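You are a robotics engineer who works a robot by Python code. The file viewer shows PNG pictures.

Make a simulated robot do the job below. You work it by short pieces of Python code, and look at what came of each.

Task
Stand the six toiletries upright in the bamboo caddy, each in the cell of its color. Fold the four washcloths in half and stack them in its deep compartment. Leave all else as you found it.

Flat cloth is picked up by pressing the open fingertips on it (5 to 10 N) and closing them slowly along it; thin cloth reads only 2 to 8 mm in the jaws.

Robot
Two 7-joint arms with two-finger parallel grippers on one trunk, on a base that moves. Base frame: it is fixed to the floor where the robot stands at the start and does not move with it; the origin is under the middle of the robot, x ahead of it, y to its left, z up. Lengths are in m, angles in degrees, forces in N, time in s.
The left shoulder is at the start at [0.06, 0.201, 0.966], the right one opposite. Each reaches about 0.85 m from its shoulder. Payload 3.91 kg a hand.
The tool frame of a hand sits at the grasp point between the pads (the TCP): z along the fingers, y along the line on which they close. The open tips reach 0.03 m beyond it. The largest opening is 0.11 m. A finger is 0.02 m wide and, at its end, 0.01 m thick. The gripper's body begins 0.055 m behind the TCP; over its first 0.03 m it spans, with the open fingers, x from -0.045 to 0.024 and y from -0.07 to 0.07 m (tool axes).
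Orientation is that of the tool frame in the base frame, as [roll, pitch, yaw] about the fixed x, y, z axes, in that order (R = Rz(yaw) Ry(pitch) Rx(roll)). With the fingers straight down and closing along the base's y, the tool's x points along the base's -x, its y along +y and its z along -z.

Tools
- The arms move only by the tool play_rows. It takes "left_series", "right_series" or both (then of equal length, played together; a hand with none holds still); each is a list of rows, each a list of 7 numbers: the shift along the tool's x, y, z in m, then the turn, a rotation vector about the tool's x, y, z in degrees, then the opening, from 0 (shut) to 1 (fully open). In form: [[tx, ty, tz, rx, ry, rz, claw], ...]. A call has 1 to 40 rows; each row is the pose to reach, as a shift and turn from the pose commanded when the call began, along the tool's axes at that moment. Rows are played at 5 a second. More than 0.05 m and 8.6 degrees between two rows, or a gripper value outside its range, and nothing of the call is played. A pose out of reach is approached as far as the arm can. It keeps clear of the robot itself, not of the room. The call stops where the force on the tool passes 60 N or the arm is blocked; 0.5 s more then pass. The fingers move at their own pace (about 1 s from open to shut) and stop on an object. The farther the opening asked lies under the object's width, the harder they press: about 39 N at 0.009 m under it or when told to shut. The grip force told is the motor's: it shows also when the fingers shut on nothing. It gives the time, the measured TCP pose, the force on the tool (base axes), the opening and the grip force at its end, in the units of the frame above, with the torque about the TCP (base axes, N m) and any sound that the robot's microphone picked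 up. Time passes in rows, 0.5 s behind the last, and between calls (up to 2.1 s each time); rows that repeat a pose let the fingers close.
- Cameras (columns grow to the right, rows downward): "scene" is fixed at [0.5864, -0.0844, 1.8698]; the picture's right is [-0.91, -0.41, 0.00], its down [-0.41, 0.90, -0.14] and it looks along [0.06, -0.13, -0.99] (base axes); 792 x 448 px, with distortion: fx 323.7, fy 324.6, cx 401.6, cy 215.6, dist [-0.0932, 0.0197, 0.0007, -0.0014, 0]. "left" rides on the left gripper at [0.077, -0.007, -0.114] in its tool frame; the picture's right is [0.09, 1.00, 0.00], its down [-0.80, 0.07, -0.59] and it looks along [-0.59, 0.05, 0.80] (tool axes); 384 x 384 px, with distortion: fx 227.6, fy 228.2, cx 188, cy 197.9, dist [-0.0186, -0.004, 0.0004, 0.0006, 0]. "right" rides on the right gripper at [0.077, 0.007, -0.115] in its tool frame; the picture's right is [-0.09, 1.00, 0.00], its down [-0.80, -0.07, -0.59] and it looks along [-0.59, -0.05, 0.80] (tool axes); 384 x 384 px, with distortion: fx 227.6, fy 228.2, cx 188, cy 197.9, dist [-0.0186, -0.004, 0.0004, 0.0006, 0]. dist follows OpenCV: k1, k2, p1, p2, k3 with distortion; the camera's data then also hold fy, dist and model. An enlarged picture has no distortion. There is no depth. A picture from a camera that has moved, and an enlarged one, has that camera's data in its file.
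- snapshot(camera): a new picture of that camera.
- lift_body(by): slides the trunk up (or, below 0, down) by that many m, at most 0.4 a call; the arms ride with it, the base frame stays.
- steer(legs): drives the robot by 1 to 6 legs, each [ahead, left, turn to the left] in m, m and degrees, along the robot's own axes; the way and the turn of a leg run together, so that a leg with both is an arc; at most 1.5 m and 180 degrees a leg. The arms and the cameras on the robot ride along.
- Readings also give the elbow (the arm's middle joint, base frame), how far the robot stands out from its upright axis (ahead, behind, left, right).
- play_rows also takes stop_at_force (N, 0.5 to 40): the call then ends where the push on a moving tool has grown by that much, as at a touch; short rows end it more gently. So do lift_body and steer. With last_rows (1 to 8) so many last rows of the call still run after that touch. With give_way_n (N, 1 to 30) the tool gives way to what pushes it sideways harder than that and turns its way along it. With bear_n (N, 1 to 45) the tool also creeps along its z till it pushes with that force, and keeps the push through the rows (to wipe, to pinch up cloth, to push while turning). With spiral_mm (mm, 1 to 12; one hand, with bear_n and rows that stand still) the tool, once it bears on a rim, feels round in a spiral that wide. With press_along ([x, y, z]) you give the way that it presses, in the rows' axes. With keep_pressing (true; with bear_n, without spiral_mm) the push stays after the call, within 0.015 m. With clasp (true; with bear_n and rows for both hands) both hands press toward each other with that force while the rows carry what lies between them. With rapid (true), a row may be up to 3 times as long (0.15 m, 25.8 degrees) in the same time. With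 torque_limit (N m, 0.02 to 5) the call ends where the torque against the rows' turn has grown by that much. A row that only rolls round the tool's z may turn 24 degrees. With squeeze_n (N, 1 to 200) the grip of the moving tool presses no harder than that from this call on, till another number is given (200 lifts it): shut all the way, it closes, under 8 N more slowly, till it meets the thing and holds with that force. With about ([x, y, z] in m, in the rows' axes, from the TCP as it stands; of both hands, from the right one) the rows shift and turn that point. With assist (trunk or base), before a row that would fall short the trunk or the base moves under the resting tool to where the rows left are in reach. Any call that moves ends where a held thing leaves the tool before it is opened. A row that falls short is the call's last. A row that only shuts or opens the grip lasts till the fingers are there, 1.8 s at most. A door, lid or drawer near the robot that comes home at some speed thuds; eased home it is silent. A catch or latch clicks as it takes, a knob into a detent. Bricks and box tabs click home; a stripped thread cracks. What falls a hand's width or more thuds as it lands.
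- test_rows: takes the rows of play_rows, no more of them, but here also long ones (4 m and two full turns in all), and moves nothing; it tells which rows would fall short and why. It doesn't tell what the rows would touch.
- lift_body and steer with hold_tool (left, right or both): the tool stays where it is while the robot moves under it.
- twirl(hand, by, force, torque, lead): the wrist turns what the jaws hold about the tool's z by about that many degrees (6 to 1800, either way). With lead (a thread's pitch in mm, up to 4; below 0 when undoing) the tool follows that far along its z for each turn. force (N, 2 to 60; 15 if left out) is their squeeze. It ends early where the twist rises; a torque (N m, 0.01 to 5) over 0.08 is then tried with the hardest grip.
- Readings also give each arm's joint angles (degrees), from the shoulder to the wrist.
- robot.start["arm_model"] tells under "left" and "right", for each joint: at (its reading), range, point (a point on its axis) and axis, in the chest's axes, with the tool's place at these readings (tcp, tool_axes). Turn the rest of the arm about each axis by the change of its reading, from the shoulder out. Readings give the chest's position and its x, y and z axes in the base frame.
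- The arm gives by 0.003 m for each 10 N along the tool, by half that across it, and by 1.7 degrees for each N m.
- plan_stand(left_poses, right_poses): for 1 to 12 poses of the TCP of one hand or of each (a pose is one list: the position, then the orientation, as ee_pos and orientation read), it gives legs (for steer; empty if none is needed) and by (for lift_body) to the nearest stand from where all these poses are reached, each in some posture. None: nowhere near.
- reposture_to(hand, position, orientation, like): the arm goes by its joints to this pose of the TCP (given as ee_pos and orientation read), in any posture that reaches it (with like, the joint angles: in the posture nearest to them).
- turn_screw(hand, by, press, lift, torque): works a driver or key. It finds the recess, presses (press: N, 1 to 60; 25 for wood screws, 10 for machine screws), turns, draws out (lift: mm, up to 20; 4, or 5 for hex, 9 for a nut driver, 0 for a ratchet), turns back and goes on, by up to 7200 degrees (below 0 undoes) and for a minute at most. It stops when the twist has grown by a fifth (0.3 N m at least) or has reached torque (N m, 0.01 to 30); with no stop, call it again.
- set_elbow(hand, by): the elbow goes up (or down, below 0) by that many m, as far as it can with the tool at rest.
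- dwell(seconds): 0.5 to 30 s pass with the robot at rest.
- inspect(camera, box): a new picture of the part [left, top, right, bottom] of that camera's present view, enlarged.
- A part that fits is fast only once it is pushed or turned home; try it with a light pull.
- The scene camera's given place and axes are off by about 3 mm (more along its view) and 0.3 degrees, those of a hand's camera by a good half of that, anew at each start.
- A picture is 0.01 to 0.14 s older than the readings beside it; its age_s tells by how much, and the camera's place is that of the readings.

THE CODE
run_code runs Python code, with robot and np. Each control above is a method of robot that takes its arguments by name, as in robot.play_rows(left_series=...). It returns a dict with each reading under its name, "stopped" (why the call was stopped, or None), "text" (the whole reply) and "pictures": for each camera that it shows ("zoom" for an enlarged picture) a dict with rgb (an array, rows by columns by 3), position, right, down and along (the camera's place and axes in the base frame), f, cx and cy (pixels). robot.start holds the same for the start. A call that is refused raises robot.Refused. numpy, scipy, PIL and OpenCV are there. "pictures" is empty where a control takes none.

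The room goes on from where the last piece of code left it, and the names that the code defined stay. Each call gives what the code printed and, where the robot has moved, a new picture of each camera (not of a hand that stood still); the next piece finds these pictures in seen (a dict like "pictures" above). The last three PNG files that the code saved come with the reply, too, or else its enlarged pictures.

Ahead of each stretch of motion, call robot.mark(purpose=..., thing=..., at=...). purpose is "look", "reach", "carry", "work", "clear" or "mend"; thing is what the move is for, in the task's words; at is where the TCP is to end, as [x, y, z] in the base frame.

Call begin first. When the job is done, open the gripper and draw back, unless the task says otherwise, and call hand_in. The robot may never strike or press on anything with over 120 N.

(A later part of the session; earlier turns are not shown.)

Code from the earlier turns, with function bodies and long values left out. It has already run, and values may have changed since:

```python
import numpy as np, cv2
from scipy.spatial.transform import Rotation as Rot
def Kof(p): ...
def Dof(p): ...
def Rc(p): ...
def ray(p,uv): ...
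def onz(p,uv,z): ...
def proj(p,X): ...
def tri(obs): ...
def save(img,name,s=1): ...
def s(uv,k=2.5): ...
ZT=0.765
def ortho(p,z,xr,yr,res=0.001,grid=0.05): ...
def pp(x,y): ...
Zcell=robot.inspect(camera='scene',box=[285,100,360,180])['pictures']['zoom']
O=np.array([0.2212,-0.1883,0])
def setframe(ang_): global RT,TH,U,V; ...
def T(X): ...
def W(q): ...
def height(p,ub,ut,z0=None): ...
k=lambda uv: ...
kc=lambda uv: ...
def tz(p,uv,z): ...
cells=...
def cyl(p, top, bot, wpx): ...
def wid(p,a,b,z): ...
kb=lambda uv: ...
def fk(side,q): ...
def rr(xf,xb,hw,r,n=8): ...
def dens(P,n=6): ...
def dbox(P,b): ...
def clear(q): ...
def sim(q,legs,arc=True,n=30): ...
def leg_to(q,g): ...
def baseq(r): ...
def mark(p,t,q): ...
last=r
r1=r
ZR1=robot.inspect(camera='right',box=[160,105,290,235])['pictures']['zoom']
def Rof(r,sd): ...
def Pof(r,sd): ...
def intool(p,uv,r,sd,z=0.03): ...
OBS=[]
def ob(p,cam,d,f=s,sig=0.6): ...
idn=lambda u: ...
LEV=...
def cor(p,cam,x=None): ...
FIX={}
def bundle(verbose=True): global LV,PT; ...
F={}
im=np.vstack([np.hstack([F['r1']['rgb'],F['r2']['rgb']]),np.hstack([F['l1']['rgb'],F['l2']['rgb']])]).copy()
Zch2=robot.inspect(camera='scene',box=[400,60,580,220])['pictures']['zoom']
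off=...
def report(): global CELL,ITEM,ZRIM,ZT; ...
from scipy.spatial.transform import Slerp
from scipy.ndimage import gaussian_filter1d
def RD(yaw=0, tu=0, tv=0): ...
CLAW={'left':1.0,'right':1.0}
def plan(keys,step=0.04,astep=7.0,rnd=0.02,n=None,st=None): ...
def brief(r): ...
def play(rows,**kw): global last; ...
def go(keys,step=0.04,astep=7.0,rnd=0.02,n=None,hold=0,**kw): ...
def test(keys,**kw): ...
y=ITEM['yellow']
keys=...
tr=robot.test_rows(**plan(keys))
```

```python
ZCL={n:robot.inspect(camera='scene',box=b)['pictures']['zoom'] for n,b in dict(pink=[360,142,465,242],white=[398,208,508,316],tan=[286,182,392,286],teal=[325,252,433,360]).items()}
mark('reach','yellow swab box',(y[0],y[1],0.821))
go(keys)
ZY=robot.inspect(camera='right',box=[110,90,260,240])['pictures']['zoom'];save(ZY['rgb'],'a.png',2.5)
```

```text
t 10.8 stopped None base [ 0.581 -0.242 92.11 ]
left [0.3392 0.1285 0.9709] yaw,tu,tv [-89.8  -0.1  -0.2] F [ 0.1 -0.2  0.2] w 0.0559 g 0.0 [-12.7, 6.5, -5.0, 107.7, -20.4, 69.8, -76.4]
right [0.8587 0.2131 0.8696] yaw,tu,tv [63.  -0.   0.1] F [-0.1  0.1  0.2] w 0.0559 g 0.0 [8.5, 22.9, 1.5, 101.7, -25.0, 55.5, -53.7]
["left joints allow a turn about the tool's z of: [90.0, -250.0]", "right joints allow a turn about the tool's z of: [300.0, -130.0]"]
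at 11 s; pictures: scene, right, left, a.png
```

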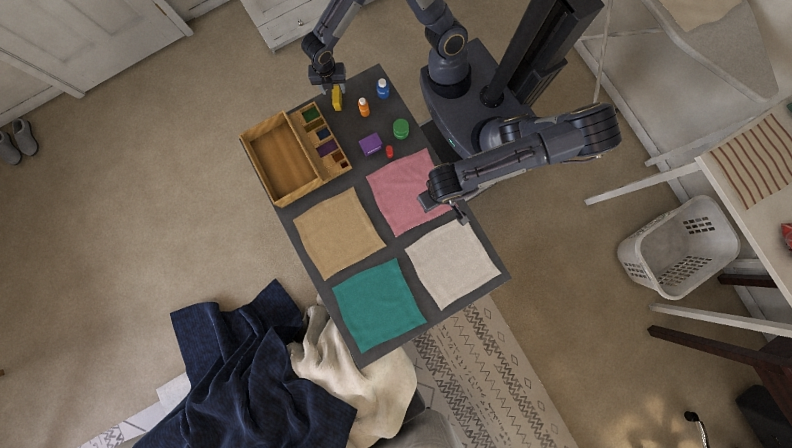

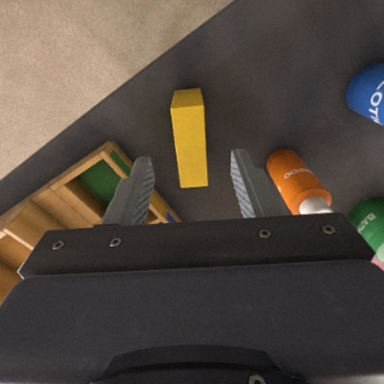

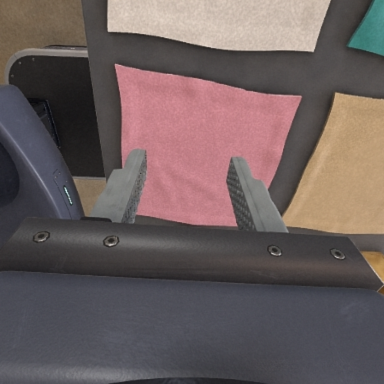

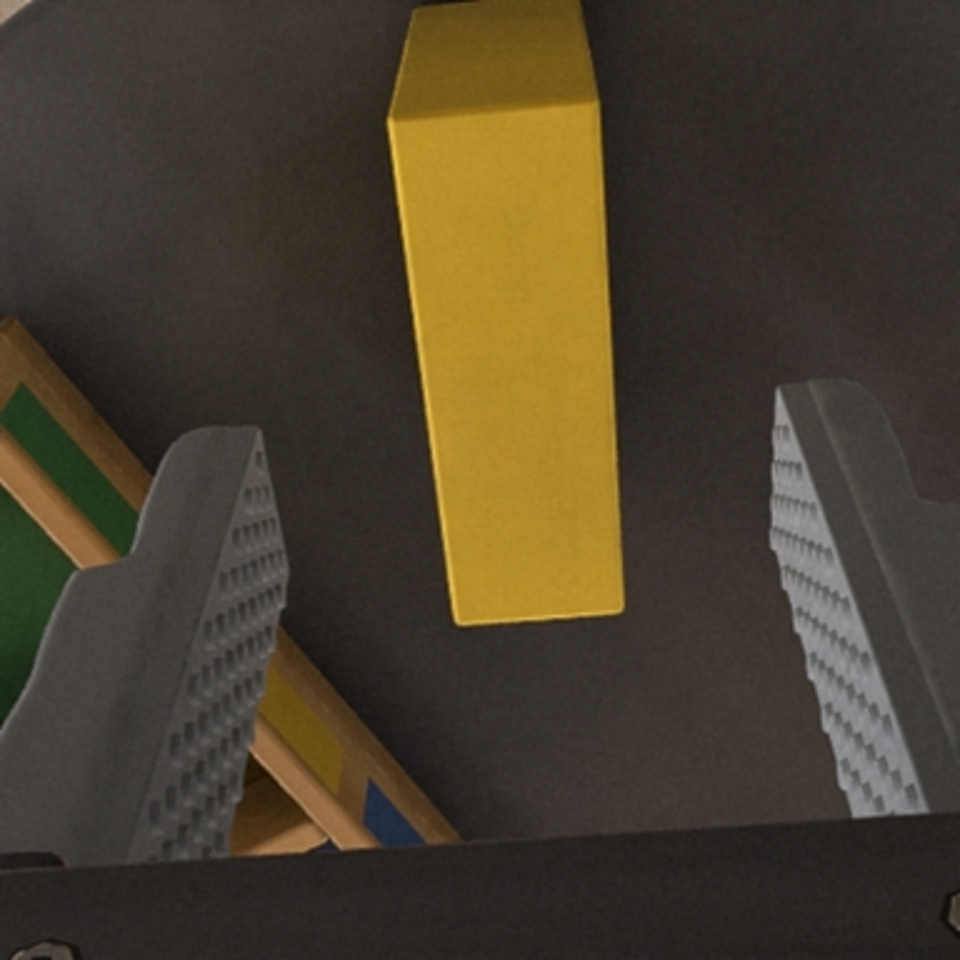

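```python
print(proj(cor(ZY,'right'),[PT[n] for n in('yA','yB','yC','yD','c2')])*2.5)
ob(ZY,'right',dict(yA=(388,120),yB=(600,100),yC=(624,613),yD=(455,627),c1r=(14,318)),s,1.0)
ob(ZR1,'right',dict(c1r=(124,664)),s,1.0);LEV['table'].append('c1r')
bundle();report();print(T(PT['c1r']))
```

```text
[[381.8851 124.6842]
 [589.9803 105.8506]
 [614.9687 615.7976]
 [451.581  627.2492]
 [-46.7398 394.5014]]
cost 26.522643544824714 227
{'scene': ([-0.0047, 0.0001, -0.0017], [0.14, 0.05, 0.09]), 'left': ([-0.0014, -0.0007, 0.0038], [-0.17, 0.03, -0.21]), 'right': ([-0.0013, 0.0001, -0.0013], [-0.23, 0.06, 0.19])}
{'table': np.float64(0.7576909247859972), 'ytop': np.float64(0.814953847374211), 'stop': np.float64(0.7987645848240781), 'rim': np.float64(0.7863482771800728)}
big []
yellow 0.06915939275902812 -26.61750395613484 0.023570124281889284 63.108755870036426
purple 0.046953709634089034 -1.7636970473359765 0.06915369078601477 87.96506687281888
green item [0.6387 0.072  0.8163] cell [0.8575 0.3239 0.7863] 0.056 0.0563
yellow item [0.8593 0.2128 0.815 ] cell [0.8099 0.3315 0.7863] 0.0268 0.0716
blue item [0.8035 0.0524 0.8421] cell [0.7679 0.3181 0.7863] 0.0447 0.0445
purple item [0.6456 0.1907 0.7988] cell [0.7138 0.3318 0.7863] 0.0519 0.0721
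orange item [0.7721 0.1479 0.8525] cell [0.6642 0.3134 0.7863] 0.0355 0.0352
red item [0.5849 0.1499 0.8282] cell [0.6276 0.3083 0.7863] 0.0239 0.0244
[0.8916 0.2894 0.7577]
at 11 s; pictures: none, as the robot has not moved
```

```python
y=ITEM['yellow'];c=CELL['yellow']
go({'right':[((y[0],y[1],0.821),RD(63.2),0.42)]},step=0.03)
def grip(sd,claw=0.0,n=1,**kw): return play({sd+'_series':[[0,0,0,0,0,0,claw]]*n},**kw)
r=grip('right',0.0,squeeze_n=12)
G=last
assert 0.018<r['right_width']<0.027
mark('carry','yellow swab box',(c[0],c[1],0.828))
go({'right':[((y[0],y[1],0.872),RD(60),0),((c[0],c[1]-0.005,0.874),RD(0),0),((c[0],c[1],0.854),RD(0),0)]},step=0.03,rnd=0.01)
ZY2=robot.inspect(camera='right',box=[125,70,265,210])['pictures']['zoom'];save(ZY2['rgb'],'a.png',2.5)
ZS=robot.inspect(camera='scene',box=[285,95,360,170])['pictures']['zoom'];save(ZS['rgb'][:,170:620],'b.png',2.2)
```

```text
t 12.0 stopped None base [ 0.581 -0.242 92.11 ]
left [0.3393 0.1286 0.9708] yaw,tu,tv [-89.8  -0.1  -0.2] F [ 0.1 -0.1  0.2] w 0.0559 g 0.0 [-12.7, 6.5, -5.0, 107.7, -20.4, 69.8, -76.3]
right [0.8595 0.2121 0.8204] yaw,tu,tv [63.5  0.3 -0.1] F [0.  0.1 0.4] w 0.0468 g 0.0 [9.7, 27.9, 0.0, 104.4, -27.6, 47.2, -52.4]
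["right joints allow a turn about the tool's z of: [300.0, -140.0]"]
t 14.5 stopped None base [ 0.581 -0.242 92.11 ]
left [0.3393 0.1286 0.9708] yaw,tu,tv [-89.8  -0.1  -0.2] F [ 0.1 -0.1  0.1] w 0.0559 g 0.1 [-12.7, 6.6, -5.0, 107.7, -20.4, 69.8, -76.3]
right [0.8592 0.2123 0.8207] yaw,tu,tv [63.5  0.  -0.2] F [-0.1  0.4  1. ] w 0.0231 g 10.6 [9.6, 28.0, 0.0, 104.3, -27.6, 47.5, -52.3]
["right joints allow a turn about the tool's z of: [300.0, -140.0]"]
t 17.4 stopped None base [ 0.581 -0.242 92.11 ]
left [0.3391 0.1286 0.9708] yaw,tu,tv [-89.8  -0.1  -0.2] F [ 0.1 -0.1  0. ] w 0.0559 g 0.0 [-12.7, 6.5, -4.9, 107.8, -20.4, 69.8, -76.3]
right [0.8096 0.3316 0.8536] yaw,tu,tv [ 0.1  0.2 -0.2] F [0.4 0.1 0.2] w 0.0231 g 10.2 [-4.4, 42.8, -9.6, 75.3, -15.6, 62.0, 6.7]
["right joints allow a turn about the tool's z of: [210.0, -200.0]"]
at 17 s; pictures: scene, right, a.png, b.png
```

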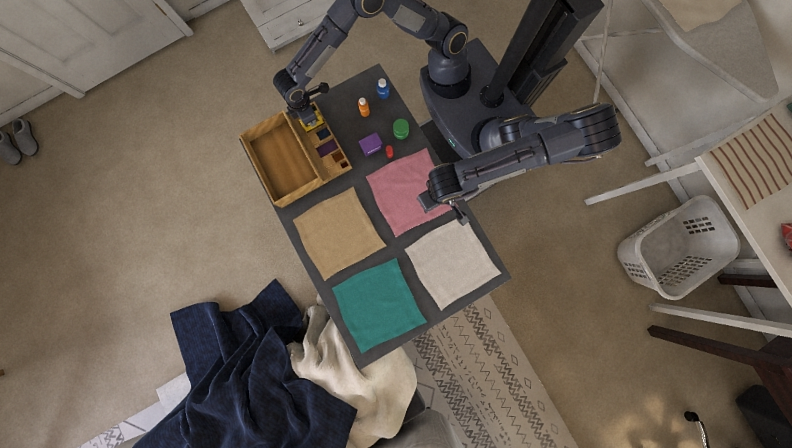

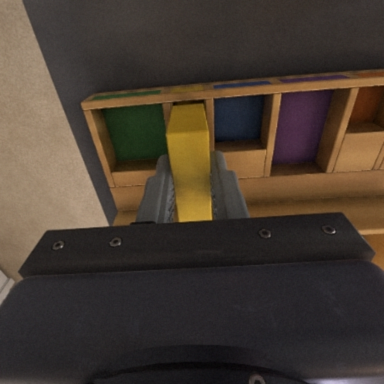

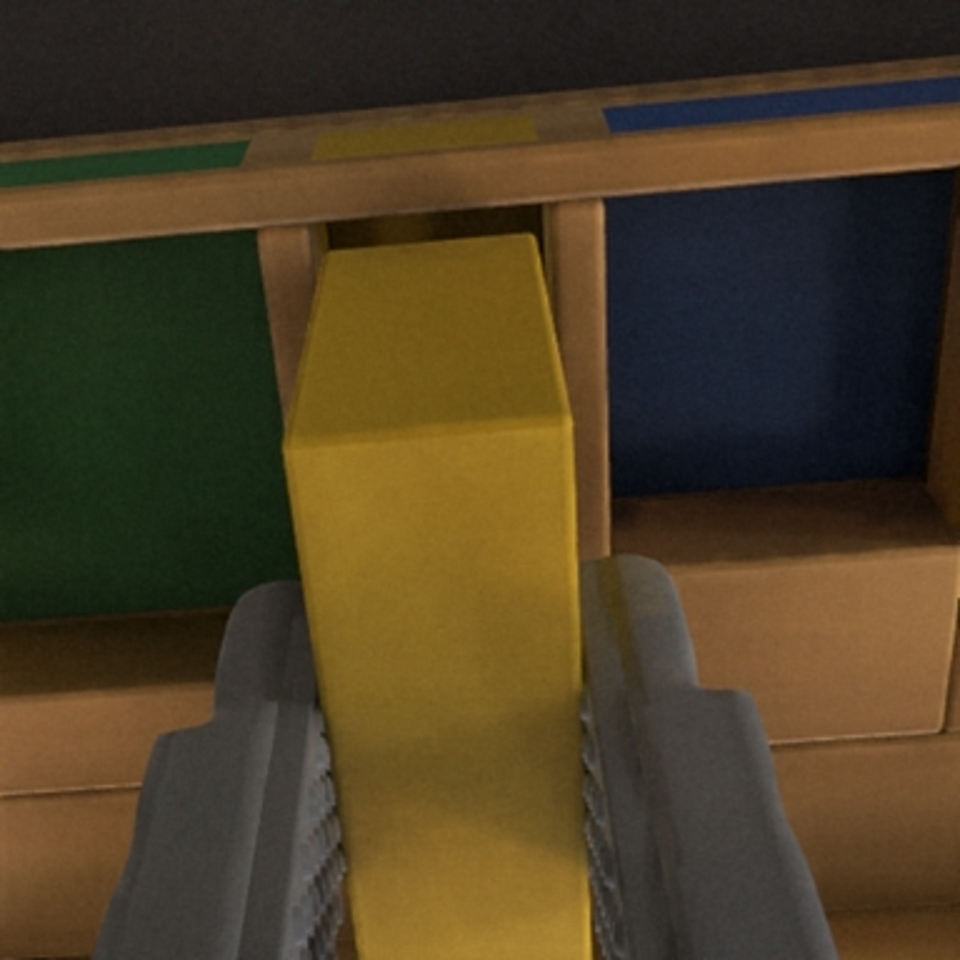

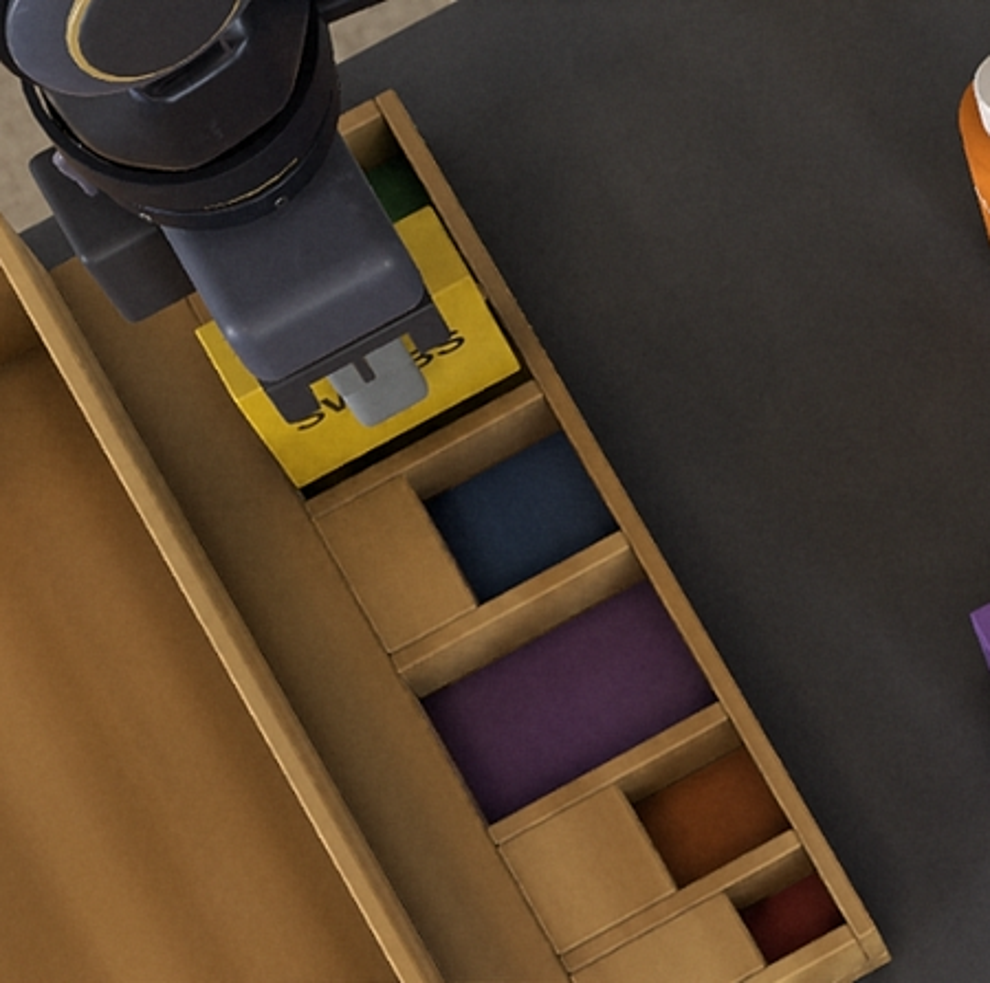

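```python
zb=T(Pof(last,'right'))[2]-(T(Pof(G,'right'))[2]-ZT);print(zb)
p=cor(ZY2,'right')
print('box',tz(p,s((329,251)),zb),tz(p,s((535,233)),zb),'cell',tz(p,s((312,223)),ZRIM),tz(p,s((552,202)),ZRIM))
print('blue',tz(p,s((605,198)),ZRIM),tz(p,s((610,572)),ZRIM),tz(p,s((957,545)),ZRIM))
p=cor(ZS,'scene');ks=lambda uv:(s(uv,2.2)[0]+170,s(uv,2.2)[1])
print('box',tz(p,ks((300,487)),zb),tz(p,ks((521,368)),zb),'cell',tz(p,ks((305,501)),ZRIM),tz(p,ks((534,378)),ZRIM))
```

```text
0.7905909247859972
box [0.8213 0.2983] [0.7985 0.2983] cell [0.8232 0.2962] [0.7963 0.2962]
blue [0.7905 0.2963] [0.7906 0.3415] [0.7468 0.3413]
box [0.799  0.3665] [0.7989 0.2973] cell [0.7969 0.3674] [0.7967 0.2955]
at 17 s; pictures: none, as the robot has not moved
```

```python
r=go({'right':[((0.8097,0.3313,0.822),RD(0),0)]},step=0.006,stop_at_force=3)
print('bottom above table',T(Pof(last,'right'))[2]-T(Pof(G,'right'))[2])
```

```text
t 19.5 stopped stopped in row 8 (right hand): the force on the tool changed by as much as was asked; the commanded pose now lies on the row's line, as far along as the tool got base [ 0.581 -0.242 92.11 ]
left [0.3391 0.1287 0.9707] yaw,tu,tv [-89.8  -0.1  -0.2] F [ 0.1  0.1 -0.1] w 0.0559 g 0.1 [-12.7, 6.5, -4.9, 107.8, -20.4, 69.8, -76.3]
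right [0.8094 0.3315 0.8283] yaw,tu,tv [-0.4 -0.2  0. ] F [0.1 0.1 0.5] w 0.0231 g 10.6 [-3.4, 45.0, -9.7, 76.1, -15.4, 59.1, 7.0]
["right joints allow a turn about the tool's z of: [210.0, -200.0]", "stopped in row 8 (right hand): the force on the tool changed by as much as was asked; the commanded pose now lies on the row's line, as far along as the tool got"]
bottom above table 0.007600000000000051
at 20 s; pictures: scene, right
```

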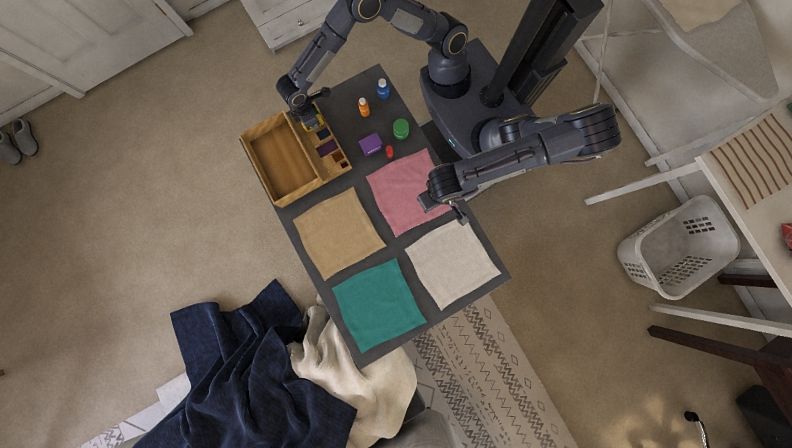

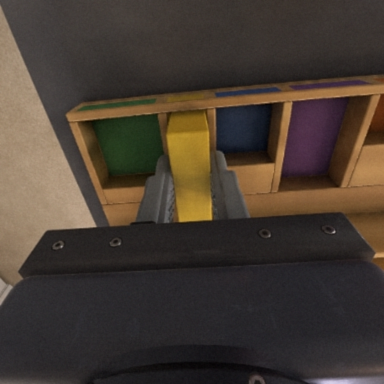

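```python
def here(sd): return T(Pof(last,sd))
h=here('right');mark('clear','yellow swab box',(h[0],h[1],0.88))
grip('right',0.38,n=1)
p_=ITEM['purple'];mark('reach','purple soap',(p_[0],p_[1],0.814))
go({'right':[((h[0],h[1],0.885),RD(0),0.4),((p_[0]+0.005,p_[1]+0.005,0.885),RD(-1.9),0.64),((p_[0],p_[1],0.85),RD(-1.9),0.64),((p_[0],p_[1],0.814),RD(-1.9),0.64)]},step=0.035,rnd=0.012)
ZP=robot.inspect(camera='right',box=[100,60,280,240])['pictures']['zoom'];save(ZP['rgb'],'a.png',2.5)
```

```text
t 20.3 stopped None base [ 0.581 -0.242 92.11 ]
left [0.3391 0.1287 0.9708] yaw,tu,tv [-89.8  -0.1  -0.2] F [0. 0. 0.] w 0.0559 g 0.0 [-12.7, 6.5, -4.9, 107.8, -20.4, 69.8, -76.3]
right [0.8099 0.3317 0.8287] yaw,tu,tv [-0.4 -0.3  0. ] F [-0.1  0.1  0.5] w 0.0421 g 0.1 [-3.4, 45.0, -9.7, 75.9, -15.3, 59.3, 6.9]
["right joints allow a turn about the tool's z of: [210.0, -200.0]"]
t 23.1 stopped None base [ 0.581 -0.242 92.11 ]
left [0.3387 0.1285 0.9707] yaw,tu,tv [-89.8  -0.1  -0.2] F [0.  0.1 0. ] w 0.0559 g 0.1 [-12.7, 6.5, -5.0, 107.7, -20.4, 69.8, -76.3]
right [0.6458 0.1898 0.8133] yaw,tu,tv [-1.7  0.1 -0.1] F [ 0.1 -0.   0.1] w 0.0702 g 0.0 [-27.1, 39.2, -9.6, 105.9, -19.1, 43.4, 37.8]
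["right joints allow a turn about the tool's z of: [200.0, -240.0]"]
at 23 s; pictures: scene, right, a.png
```

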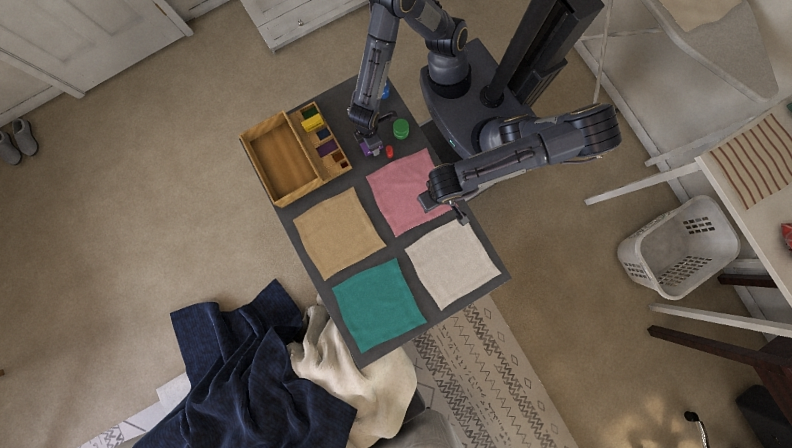

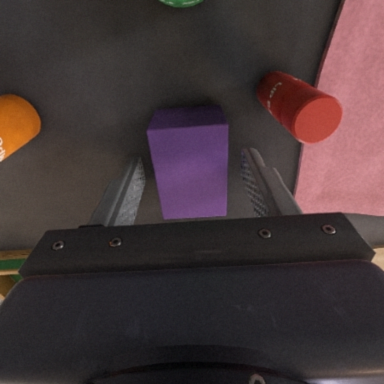

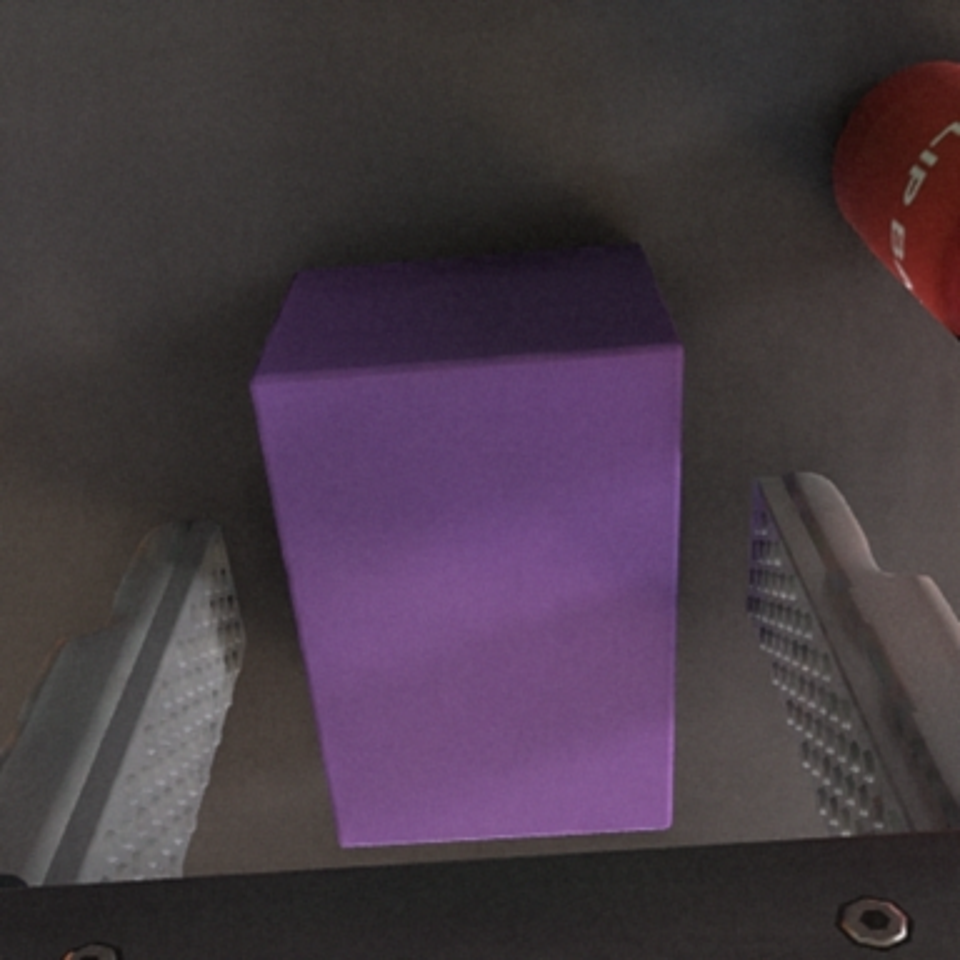

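```python
p=cor(ZP,'right');q=np.array([tz(p,s(u),LV['stop']) for u in [(340,848),(251,382),(684,346),(672,828)]]);print(q,q.mean(0))
r=grip('right',0.0,squeeze_n=12);G=last;g=here('right')
assert 0.04<r['right_width']<0.052
c=CELL['purple'];dv=q.mean(0)[1]-g[1]
mark('carry','purple soap',(c[0],c[1],0.821))
zh=g[2]-ZT+ZRIM+0.004
go({'right':[((g[0],g[1],zh+0.016),RD(-1.8),0),((c[0],c[1]-dv-0.003,zh+0.018),RD(0),0),((c[0],c[1]-dv,zh),RD(0),0)]},step=0.03,rnd=0.01)
ZP2=robot.inspect(camera='right',box=[115,75,265,225])['pictures']['zoom'];save(ZP2['rgb'],'a.png',2.5)
ZS=robot.inspect(camera='scene',box=[285,95,360,170])['pictures']['zoom'];save(ZS['rgb'][:,170:620],'b.png',2.2)
```

```text
[[0.6714 0.2252]
 [0.6689 0.1562]
 [0.6213 0.1576]
 [0.6236 0.2267]] [0.6463 0.1914]
t 25.1 stopped None base [ 0.581 -0.242 92.11 ]
left [0.3387 0.1285 0.9708] yaw,tu,tv [-89.8  -0.1  -0.2] F [ 0.1  0.2 -0.1] w 0.0559 g 0.0 [-12.7, 6.5, -5.0, 107.7, -20.4, 69.8, -76.3]
right [0.6457 0.1897 0.8142] yaw,tu,tv [-1.7  0.1  0.1] F [ 1.2 -2.1  3. ] w 0.0476 g 11.7 [-26.9, 39.1, -9.4, 105.9, -18.9, 43.5, 37.6]
["right joints allow a turn about the tool's z of: [200.0, -240.0]"]
t 27.7 stopped None base [ 0.581 -0.242 92.11 ]
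left [0.3389 0.1286 0.9708] yaw,tu,tv [-89.8  -0.1  -0.2] F [0.1 0.1 0.1] w 0.0559 g 0.0 [-12.7, 6.5, -4.9, 107.8, -20.4, 69.8, -76.3]
right [0.7141 0.3308 0.8466] yaw,tu,tv [-0.1  0.  -0. ] F [ 0.1 -0.1 -0.8] w 0.0476 g 11.1 [-13.2, 47.4, -8.2, 74.7, -15.8, 61.7, 17.7]
["right joints allow a turn about the tool's z of: [200.0, -210.0]"]
at 28 s; pictures: scene, right, a.png, b.png
```

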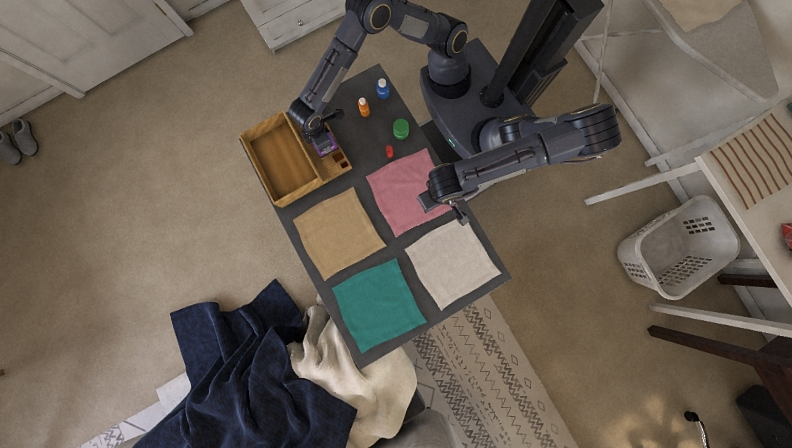

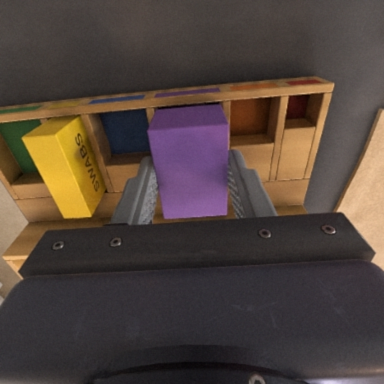

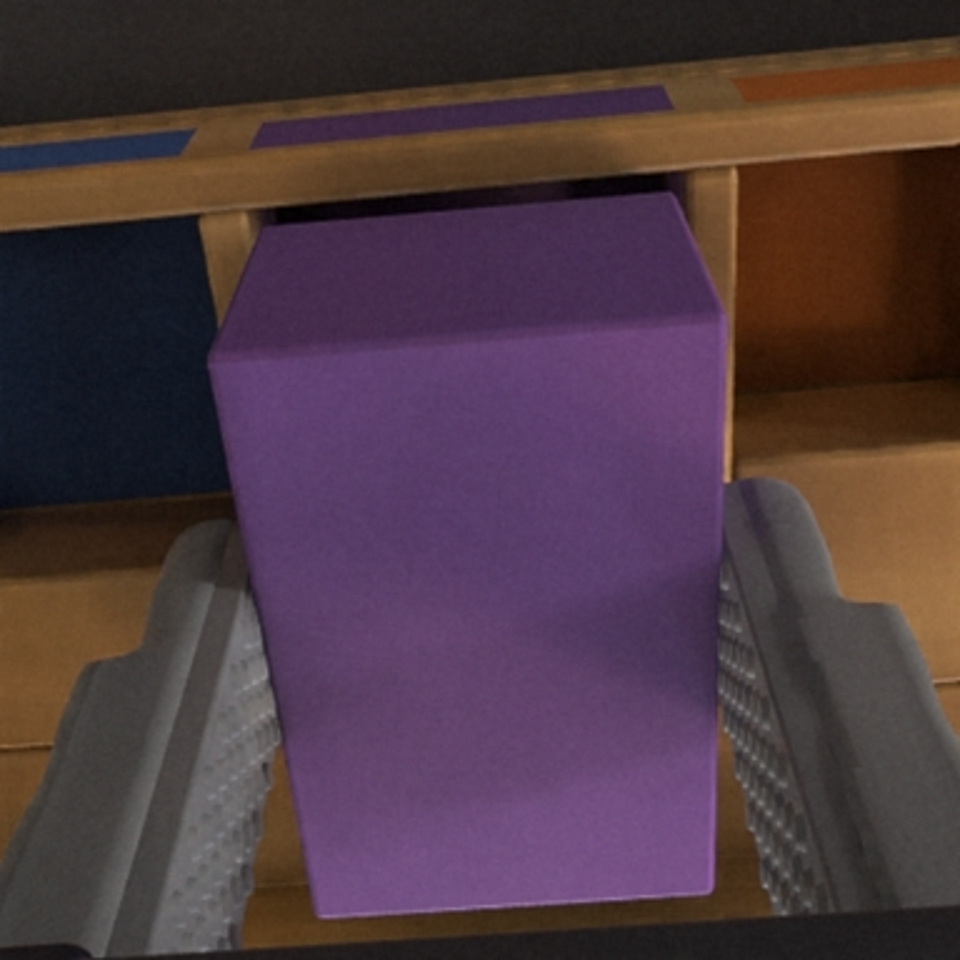

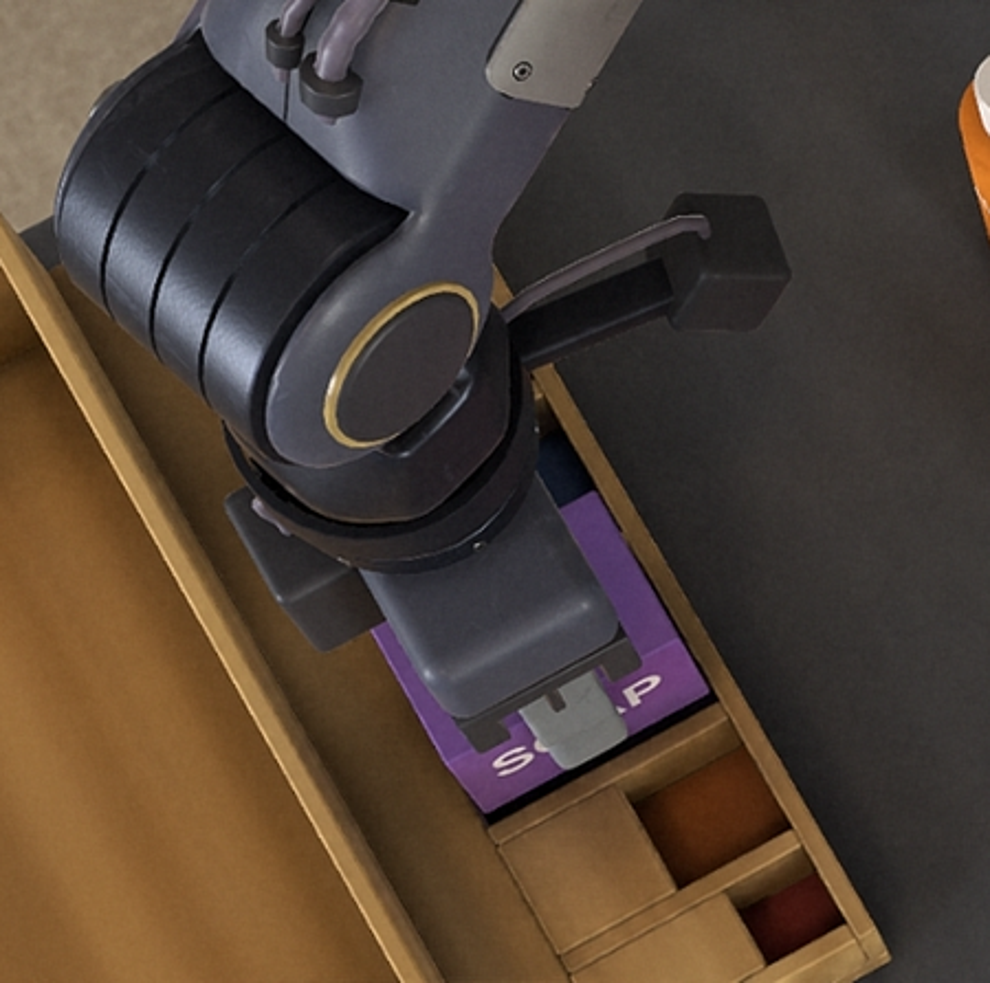

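```python
zb=here('right')[2]-(g[2]-ZT);print(zb)
p=cor(ZP2,'right')
print('box',tz(p,s((263,226)),zb),tz(p,s((674,192)),zb),'cell',tz(p,s((249,210)),ZRIM),tz(p,s((688,171)),ZRIM))
p=cor(ZS,'scene')
print('box',tz(p,ks((483,812)),zb),tz(p,ks((709,692)),zb),'cell',tz(p,ks((488,827)),ZRIM),tz(p,ks((720,701)),ZRIM))
ZO=robot.inspect(camera='right',box=[225,65,340,180])['pictures']['zoom']
def ortho_t(p,z,ur,vr,res=0.0002):
    us=np.arange(ur[0],ur[1],res);vs=np.arange(vr[1],vr[0],-res);Ug,Vg=np.meshgrid(us,vs)
    X=O+np.c_[Ug.ravel(),Vg.ravel(),np.full(Ug.size,z)]@RT.T
    uv=proj(p,X).astype(np.float32).reshape(Ug.shape+(2,));im=cv2.remap(np.ascontiguousarray(p['rgb']),uv[...,0],uv[...,1],cv2.INTER_CUBIC)
    return im,(lambda u,v:(int(round((u-ur[0])/res)),int(round((vr[1]-v)/res))))
SZ=dict(green=(.056,.056),blue=(.0446,.0446),orange=(.0353,.0353),red=(.0241,.0241),purple=(.0515,.072),yellow=(.0268,.072))
def drawcells(im,f):
    for n,c in CELL.items(): cv2.rectangle(im,f(c[0]-SZ[n][0]/2,c[1]-SZ[n][1]/2),f(c[0]+SZ[n][0]/2,c[1]+SZ[n][1]/2),(0,255,255),1)
    return im
im,f=ortho_t(cor(ZO,'right'),ZRIM,(0.6,0.7),(0.28,0.36),0.0001);save(drawcells(im,f),'a.png')
```

```text
0.7900909247859972
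box [0.7377 0.2971] [0.6905 0.2974] cell [0.7397 0.2961] [0.6885 0.2962]
box [0.6916 0.3666] [0.6907 0.2968] cell [0.6888 0.3676] [0.6885 0.2954]
at 28 s; pictures: a.png
```

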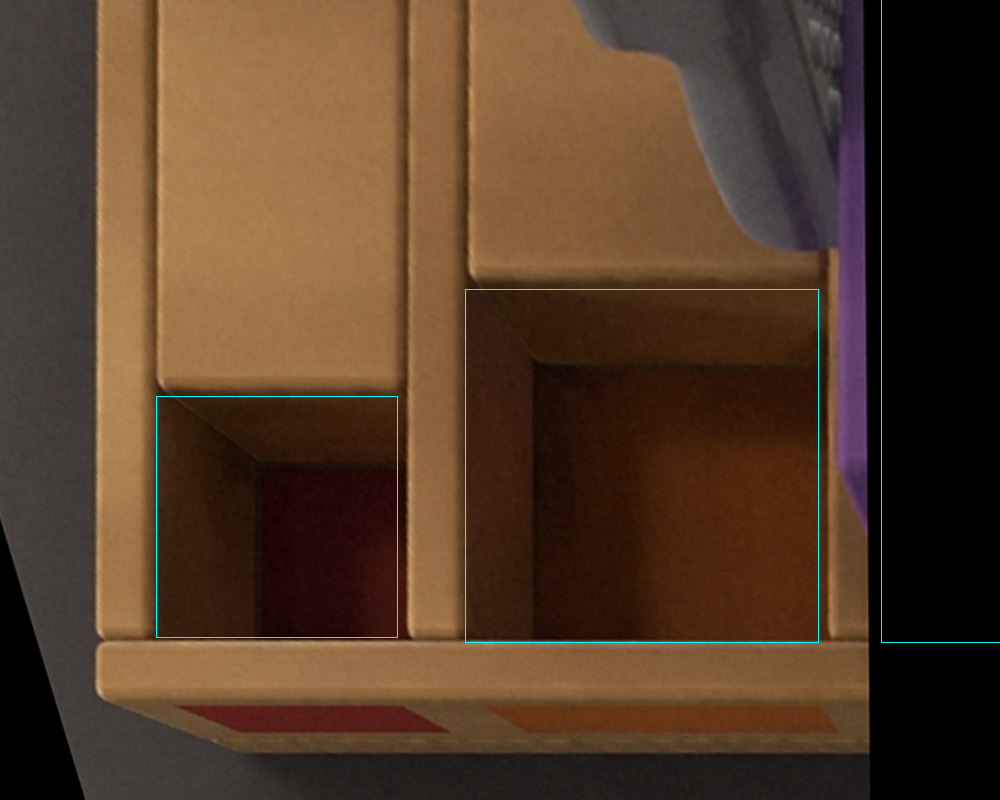

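```python
CELL['red'][:2]=(0.6282,0.3086);CELL['orange'][:2]=(0.6649,0.314);SZ['red']=(.025,.025);SZ['orange']=(.036,.036)
h=here('right')
r=go({'right':[((h[0]-0.0002,h[1]+0.0001,g[2]+0.003),RD(0.1),0)]},step=0.006,stop_at_force=3)
print('bottom above table',here('right')[2]-g[2])
```

```text
t 29.8 stopped stopped in row 7 (right hand): the force on the tool changed by as much as was asked; the commanded pose now lies on the row's line, as far along as the tool got base [ 0.581 -0.242 92.11 ]
left [0.3389 0.1287 0.9707] yaw,tu,tv [-89.8  -0.1  -0.2] F [0.2 0.1 0.1] w 0.0559 g 0.0 [-12.7, 6.5, -4.9, 107.8, -20.4, 69.8, -76.3]
right [0.7139 0.3303 0.8219] yaw,tu,tv [-0.1  0.1 -0. ] F [ 0.1  0.3 -0.5] w 0.0476 g 11.0 [-12.4, 49.4, -8.4, 75.9, -16.0, 58.3, 17.9]
["right joints allow a turn about the tool's z of: [200.0, -210.0]", "stopped in row 7 (right hand): the force on the tool changed by as much as was asked; the commanded pose now lies on the row's line, as far along as the tool got"]
bottom above table 0.007699999999999929
at 30 s; pictures: scene, right
```

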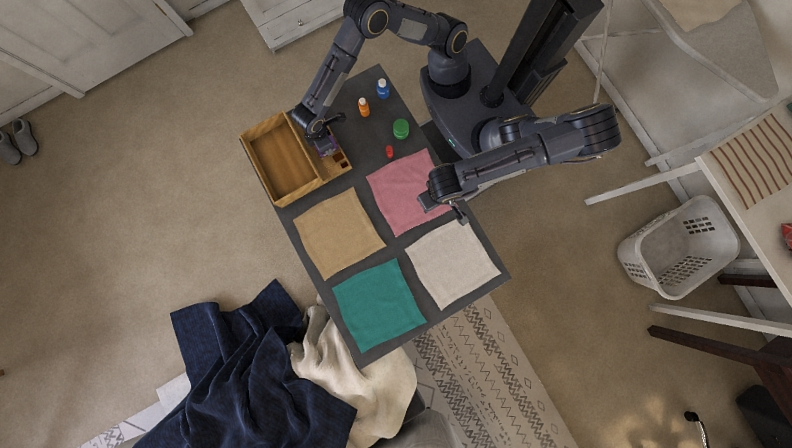

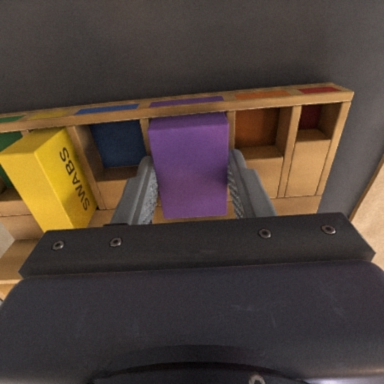

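```python
h=here('right');mark('clear','purple soap',(h[0],h[1],0.88))
grip('right',0.58,n=1)
p_=ITEM['red']+[0.0005,0.0003,0];mark('reach','red lip balm',(p_[0],p_[1],0.826))
go({'right':[((h[0],h[1],0.875),RD(0),0.58),((p_[0]+0.004,p_[1]+0.005,0.892),RD(0),0.42),((p_[0],p_[1],0.865),RD(0),0.42),((p_[0],p_[1],0.826),RD(0),0.42)]},step=0.035,rnd=0.012)
ZP=robot.inspect(camera='right',box=[140,105,245,210])['pictures']['zoom']
def circ(im,p,c,rad,col=(0,255,255),sc=2.5):
    a=np.linspace(0,2*np.pi,36,endpoint=False);X=np.array([W((c[0]+rad*np.cos(t),c[1]+rad*np.sin(t),c[2])) for t in a])
    for u in (proj(p,X)+.5)*sc-.5: cv2.circle(im,(int(round(u[0])),int(round(u[1]))),1,col,-1)
def big(p,sc=2.5,gain=1.0): return np.clip(cv2.resize(np.ascontiguousarray(p['rgb']),None,fx=sc,fy=sc,interpolation=cv2.INTER_CUBIC)*gain,0,255).astype(np.uint8)
im=big(ZP);circ(im,cor(ZP,'right'),p_,0.011);circ(im,cor(ZP,'right'),(p_[0],p_[1],ZT),0.0105);save(im,'a.png')
```

```text
t 30.5 stopped None base [ 0.581 -0.242 92.11 ]
left [0.3389 0.1287 0.9707] yaw,tu,tv [-89.8  -0.1  -0.2] F [0.1 0.1 0.1] w 0.0559 g 0.0 [-12.7, 6.5, -4.9, 107.8, -20.4, 69.8, -76.3]
right [0.7137 0.3306 0.8223] yaw,tu,tv [-0.1  0.  -0. ] F [0.2 0.3 0.4] w 0.0637 g 0.1 [-12.5, 49.5, -8.4, 75.8, -16.0, 58.4, 17.9]
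["right joints allow a turn about the tool's z of: [200.0, -210.0]"]
t 33.4 stopped None base [ 0.581 -0.242 92.11 ]
left [0.3386 0.1285 0.9707] yaw,tu,tv [-89.8  -0.1  -0.2] F [0.  0.  0.3] w 0.0559 g 0.1 [-12.7, 6.5, -5.0, 107.7, -20.4, 69.8, -76.3]
right [0.5861 0.1491 0.8253] yaw,tu,tv [0.2 0.2 0.1] F [0.4 0.5 0.6] w 0.0465 g 0.0 [-36.2, 39.6, -7.5, 108.0, -18.2, 44.1, 46.2]
["right joints allow a turn about the tool's z of: [190.0, -250.0]"]
at 33 s; pictures: scene, right, a.png
```

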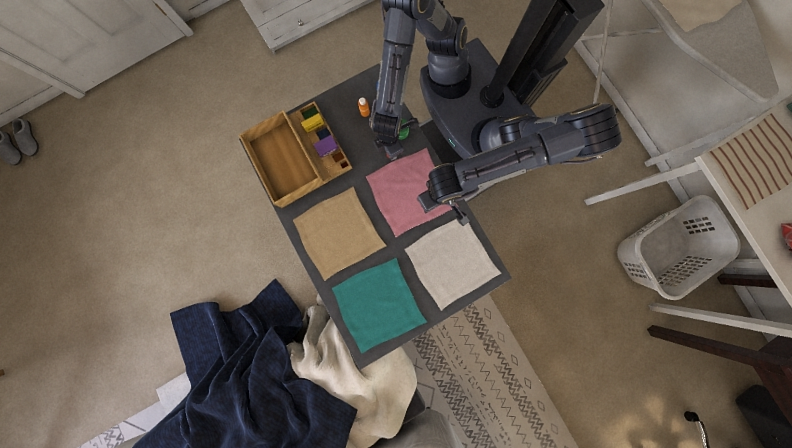

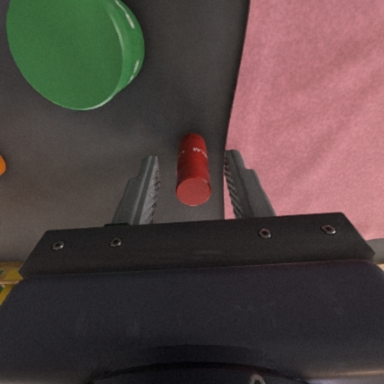

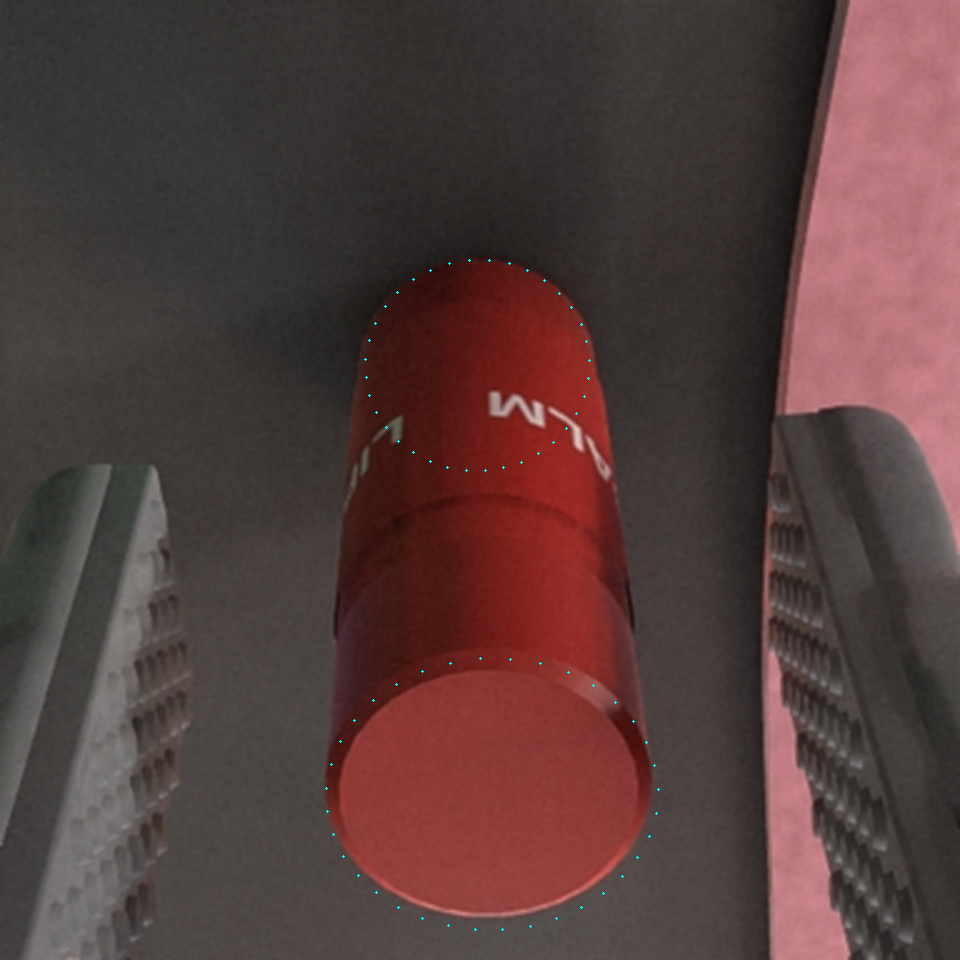

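```python
def carry_round(name,label,yaw,item,lift=0.02,via=None,wr=(0.018,0.026),sq=12,box=[130,85,255,210],rad=0.011):
    global G,g,off,ZH,ZS
    r=grip('right',0.0,squeeze_n=sq);G=last;g=here('right')
    assert wr[0]<r['right_width']<wr[1]
    R=RT.T@Rof(G,'right');ex=R[:,0]*[1,1,0];dx=(np.array(item)-g)@ex
    c=CELL[name];off=dx*(RT.T@RD(yaw))[:,0];t=c-off
    zh=g[2]-ZT+ZRIM+0.004;mark('carry',label,(t[0],t[1],g[2]+0.007))
    ks_=[((g[0],g[1],zh+lift),Rof(G,'right'),0)]+(via or [])+[((t[0],t[1]-0.002,zh+lift),RD(yaw),0),((t[0],t[1],zh),RD(yaw),0)]
    go({'right':ks_},step=0.03,rnd=0.01)
    ZH=robot.inspect(camera='right',box=box)['pictures']['zoom'];p=cor(ZH,'right');h=here('right');zb=h[2]-(g[2]-ZT)
    im=big(ZH,gain=1.3);circ(im,p,(c[0],c[1],zb),rad)
    q=np.array([W((c[0]+a*SZ[name][0]/2,c[1]+b*SZ[name][1]/2,ZRIM)) for a,b in[(-1,-1),(1,-1),(1,1),(-1,1)]])
    cv2.polylines(im,[((proj(p,q)+.5)*2.5-.5).round().astype(np.int32)],True,(255,255,0),1);save(im,'a.png')
    ZS=robot.inspect(camera='scene',box=[285,95,360,170])['pictures']['zoom'];im=big(ZS,2.2,1.2);circ(im,cor(ZS,'scene'),(c[0],c[1],zb),rad,sc=2.2);save(im[:,374:1364],'b.png')
    print('dx',dx,'zb',zb,'pred err',h[:2]+off[:2]-c[:2])
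carry_round('red','red lip balm',0,p_-[0,0.0002,0],lift=0.014)
```

```text
t 35.7 stopped None base [ 0.581 -0.242 92.11 ]
left [0.3385 0.1285 0.9707] yaw,tu,tv [-89.8  -0.1  -0.3] F [-0.1  0.1  0.1] w 0.0559 g 0.1 [-12.7, 6.6, -5.0, 107.7, -20.4, 69.8, -76.3]
right [0.5861 0.1496 0.8258] yaw,tu,tv [ 0.2 -0.1  0.1] F [-0.3 -0.6  2. ] w 0.0216 g 11.3 [-35.9, 39.6, -7.4, 107.7, -18.0, 44.4, 45.8]
["right joints allow a turn about the tool's z of: [190.0, -250.0]"]
t 38.1 stopped None base [ 0.581 -0.242 92.11 ]
left [0.3386 0.1286 0.9707] yaw,tu,tv [-89.8  -0.1  -0.2] F [0.1 0.1 0.2] w 0.0559 g 0.0 [-12.7, 6.5, -4.9, 107.8, -20.4, 69.8, -76.3]
right [0.6277 0.3082 0.8587] yaw,tu,tv [ 0.2  0.2 -0.1] F [0.3 0.1 0.2] w 0.0213 g 11.4 [-22.4, 49.2, -7.1, 75.1, -15.6, 62.7, 27.4]
["right joints allow a turn about the tool's z of: [190.0, -220.0]"]
dx -0.0003792941187222226 zb 0.7905909247859972 pred err [-0.0005  0.    ]
at 38 s; pictures: scene, right, a.png, b.png
```

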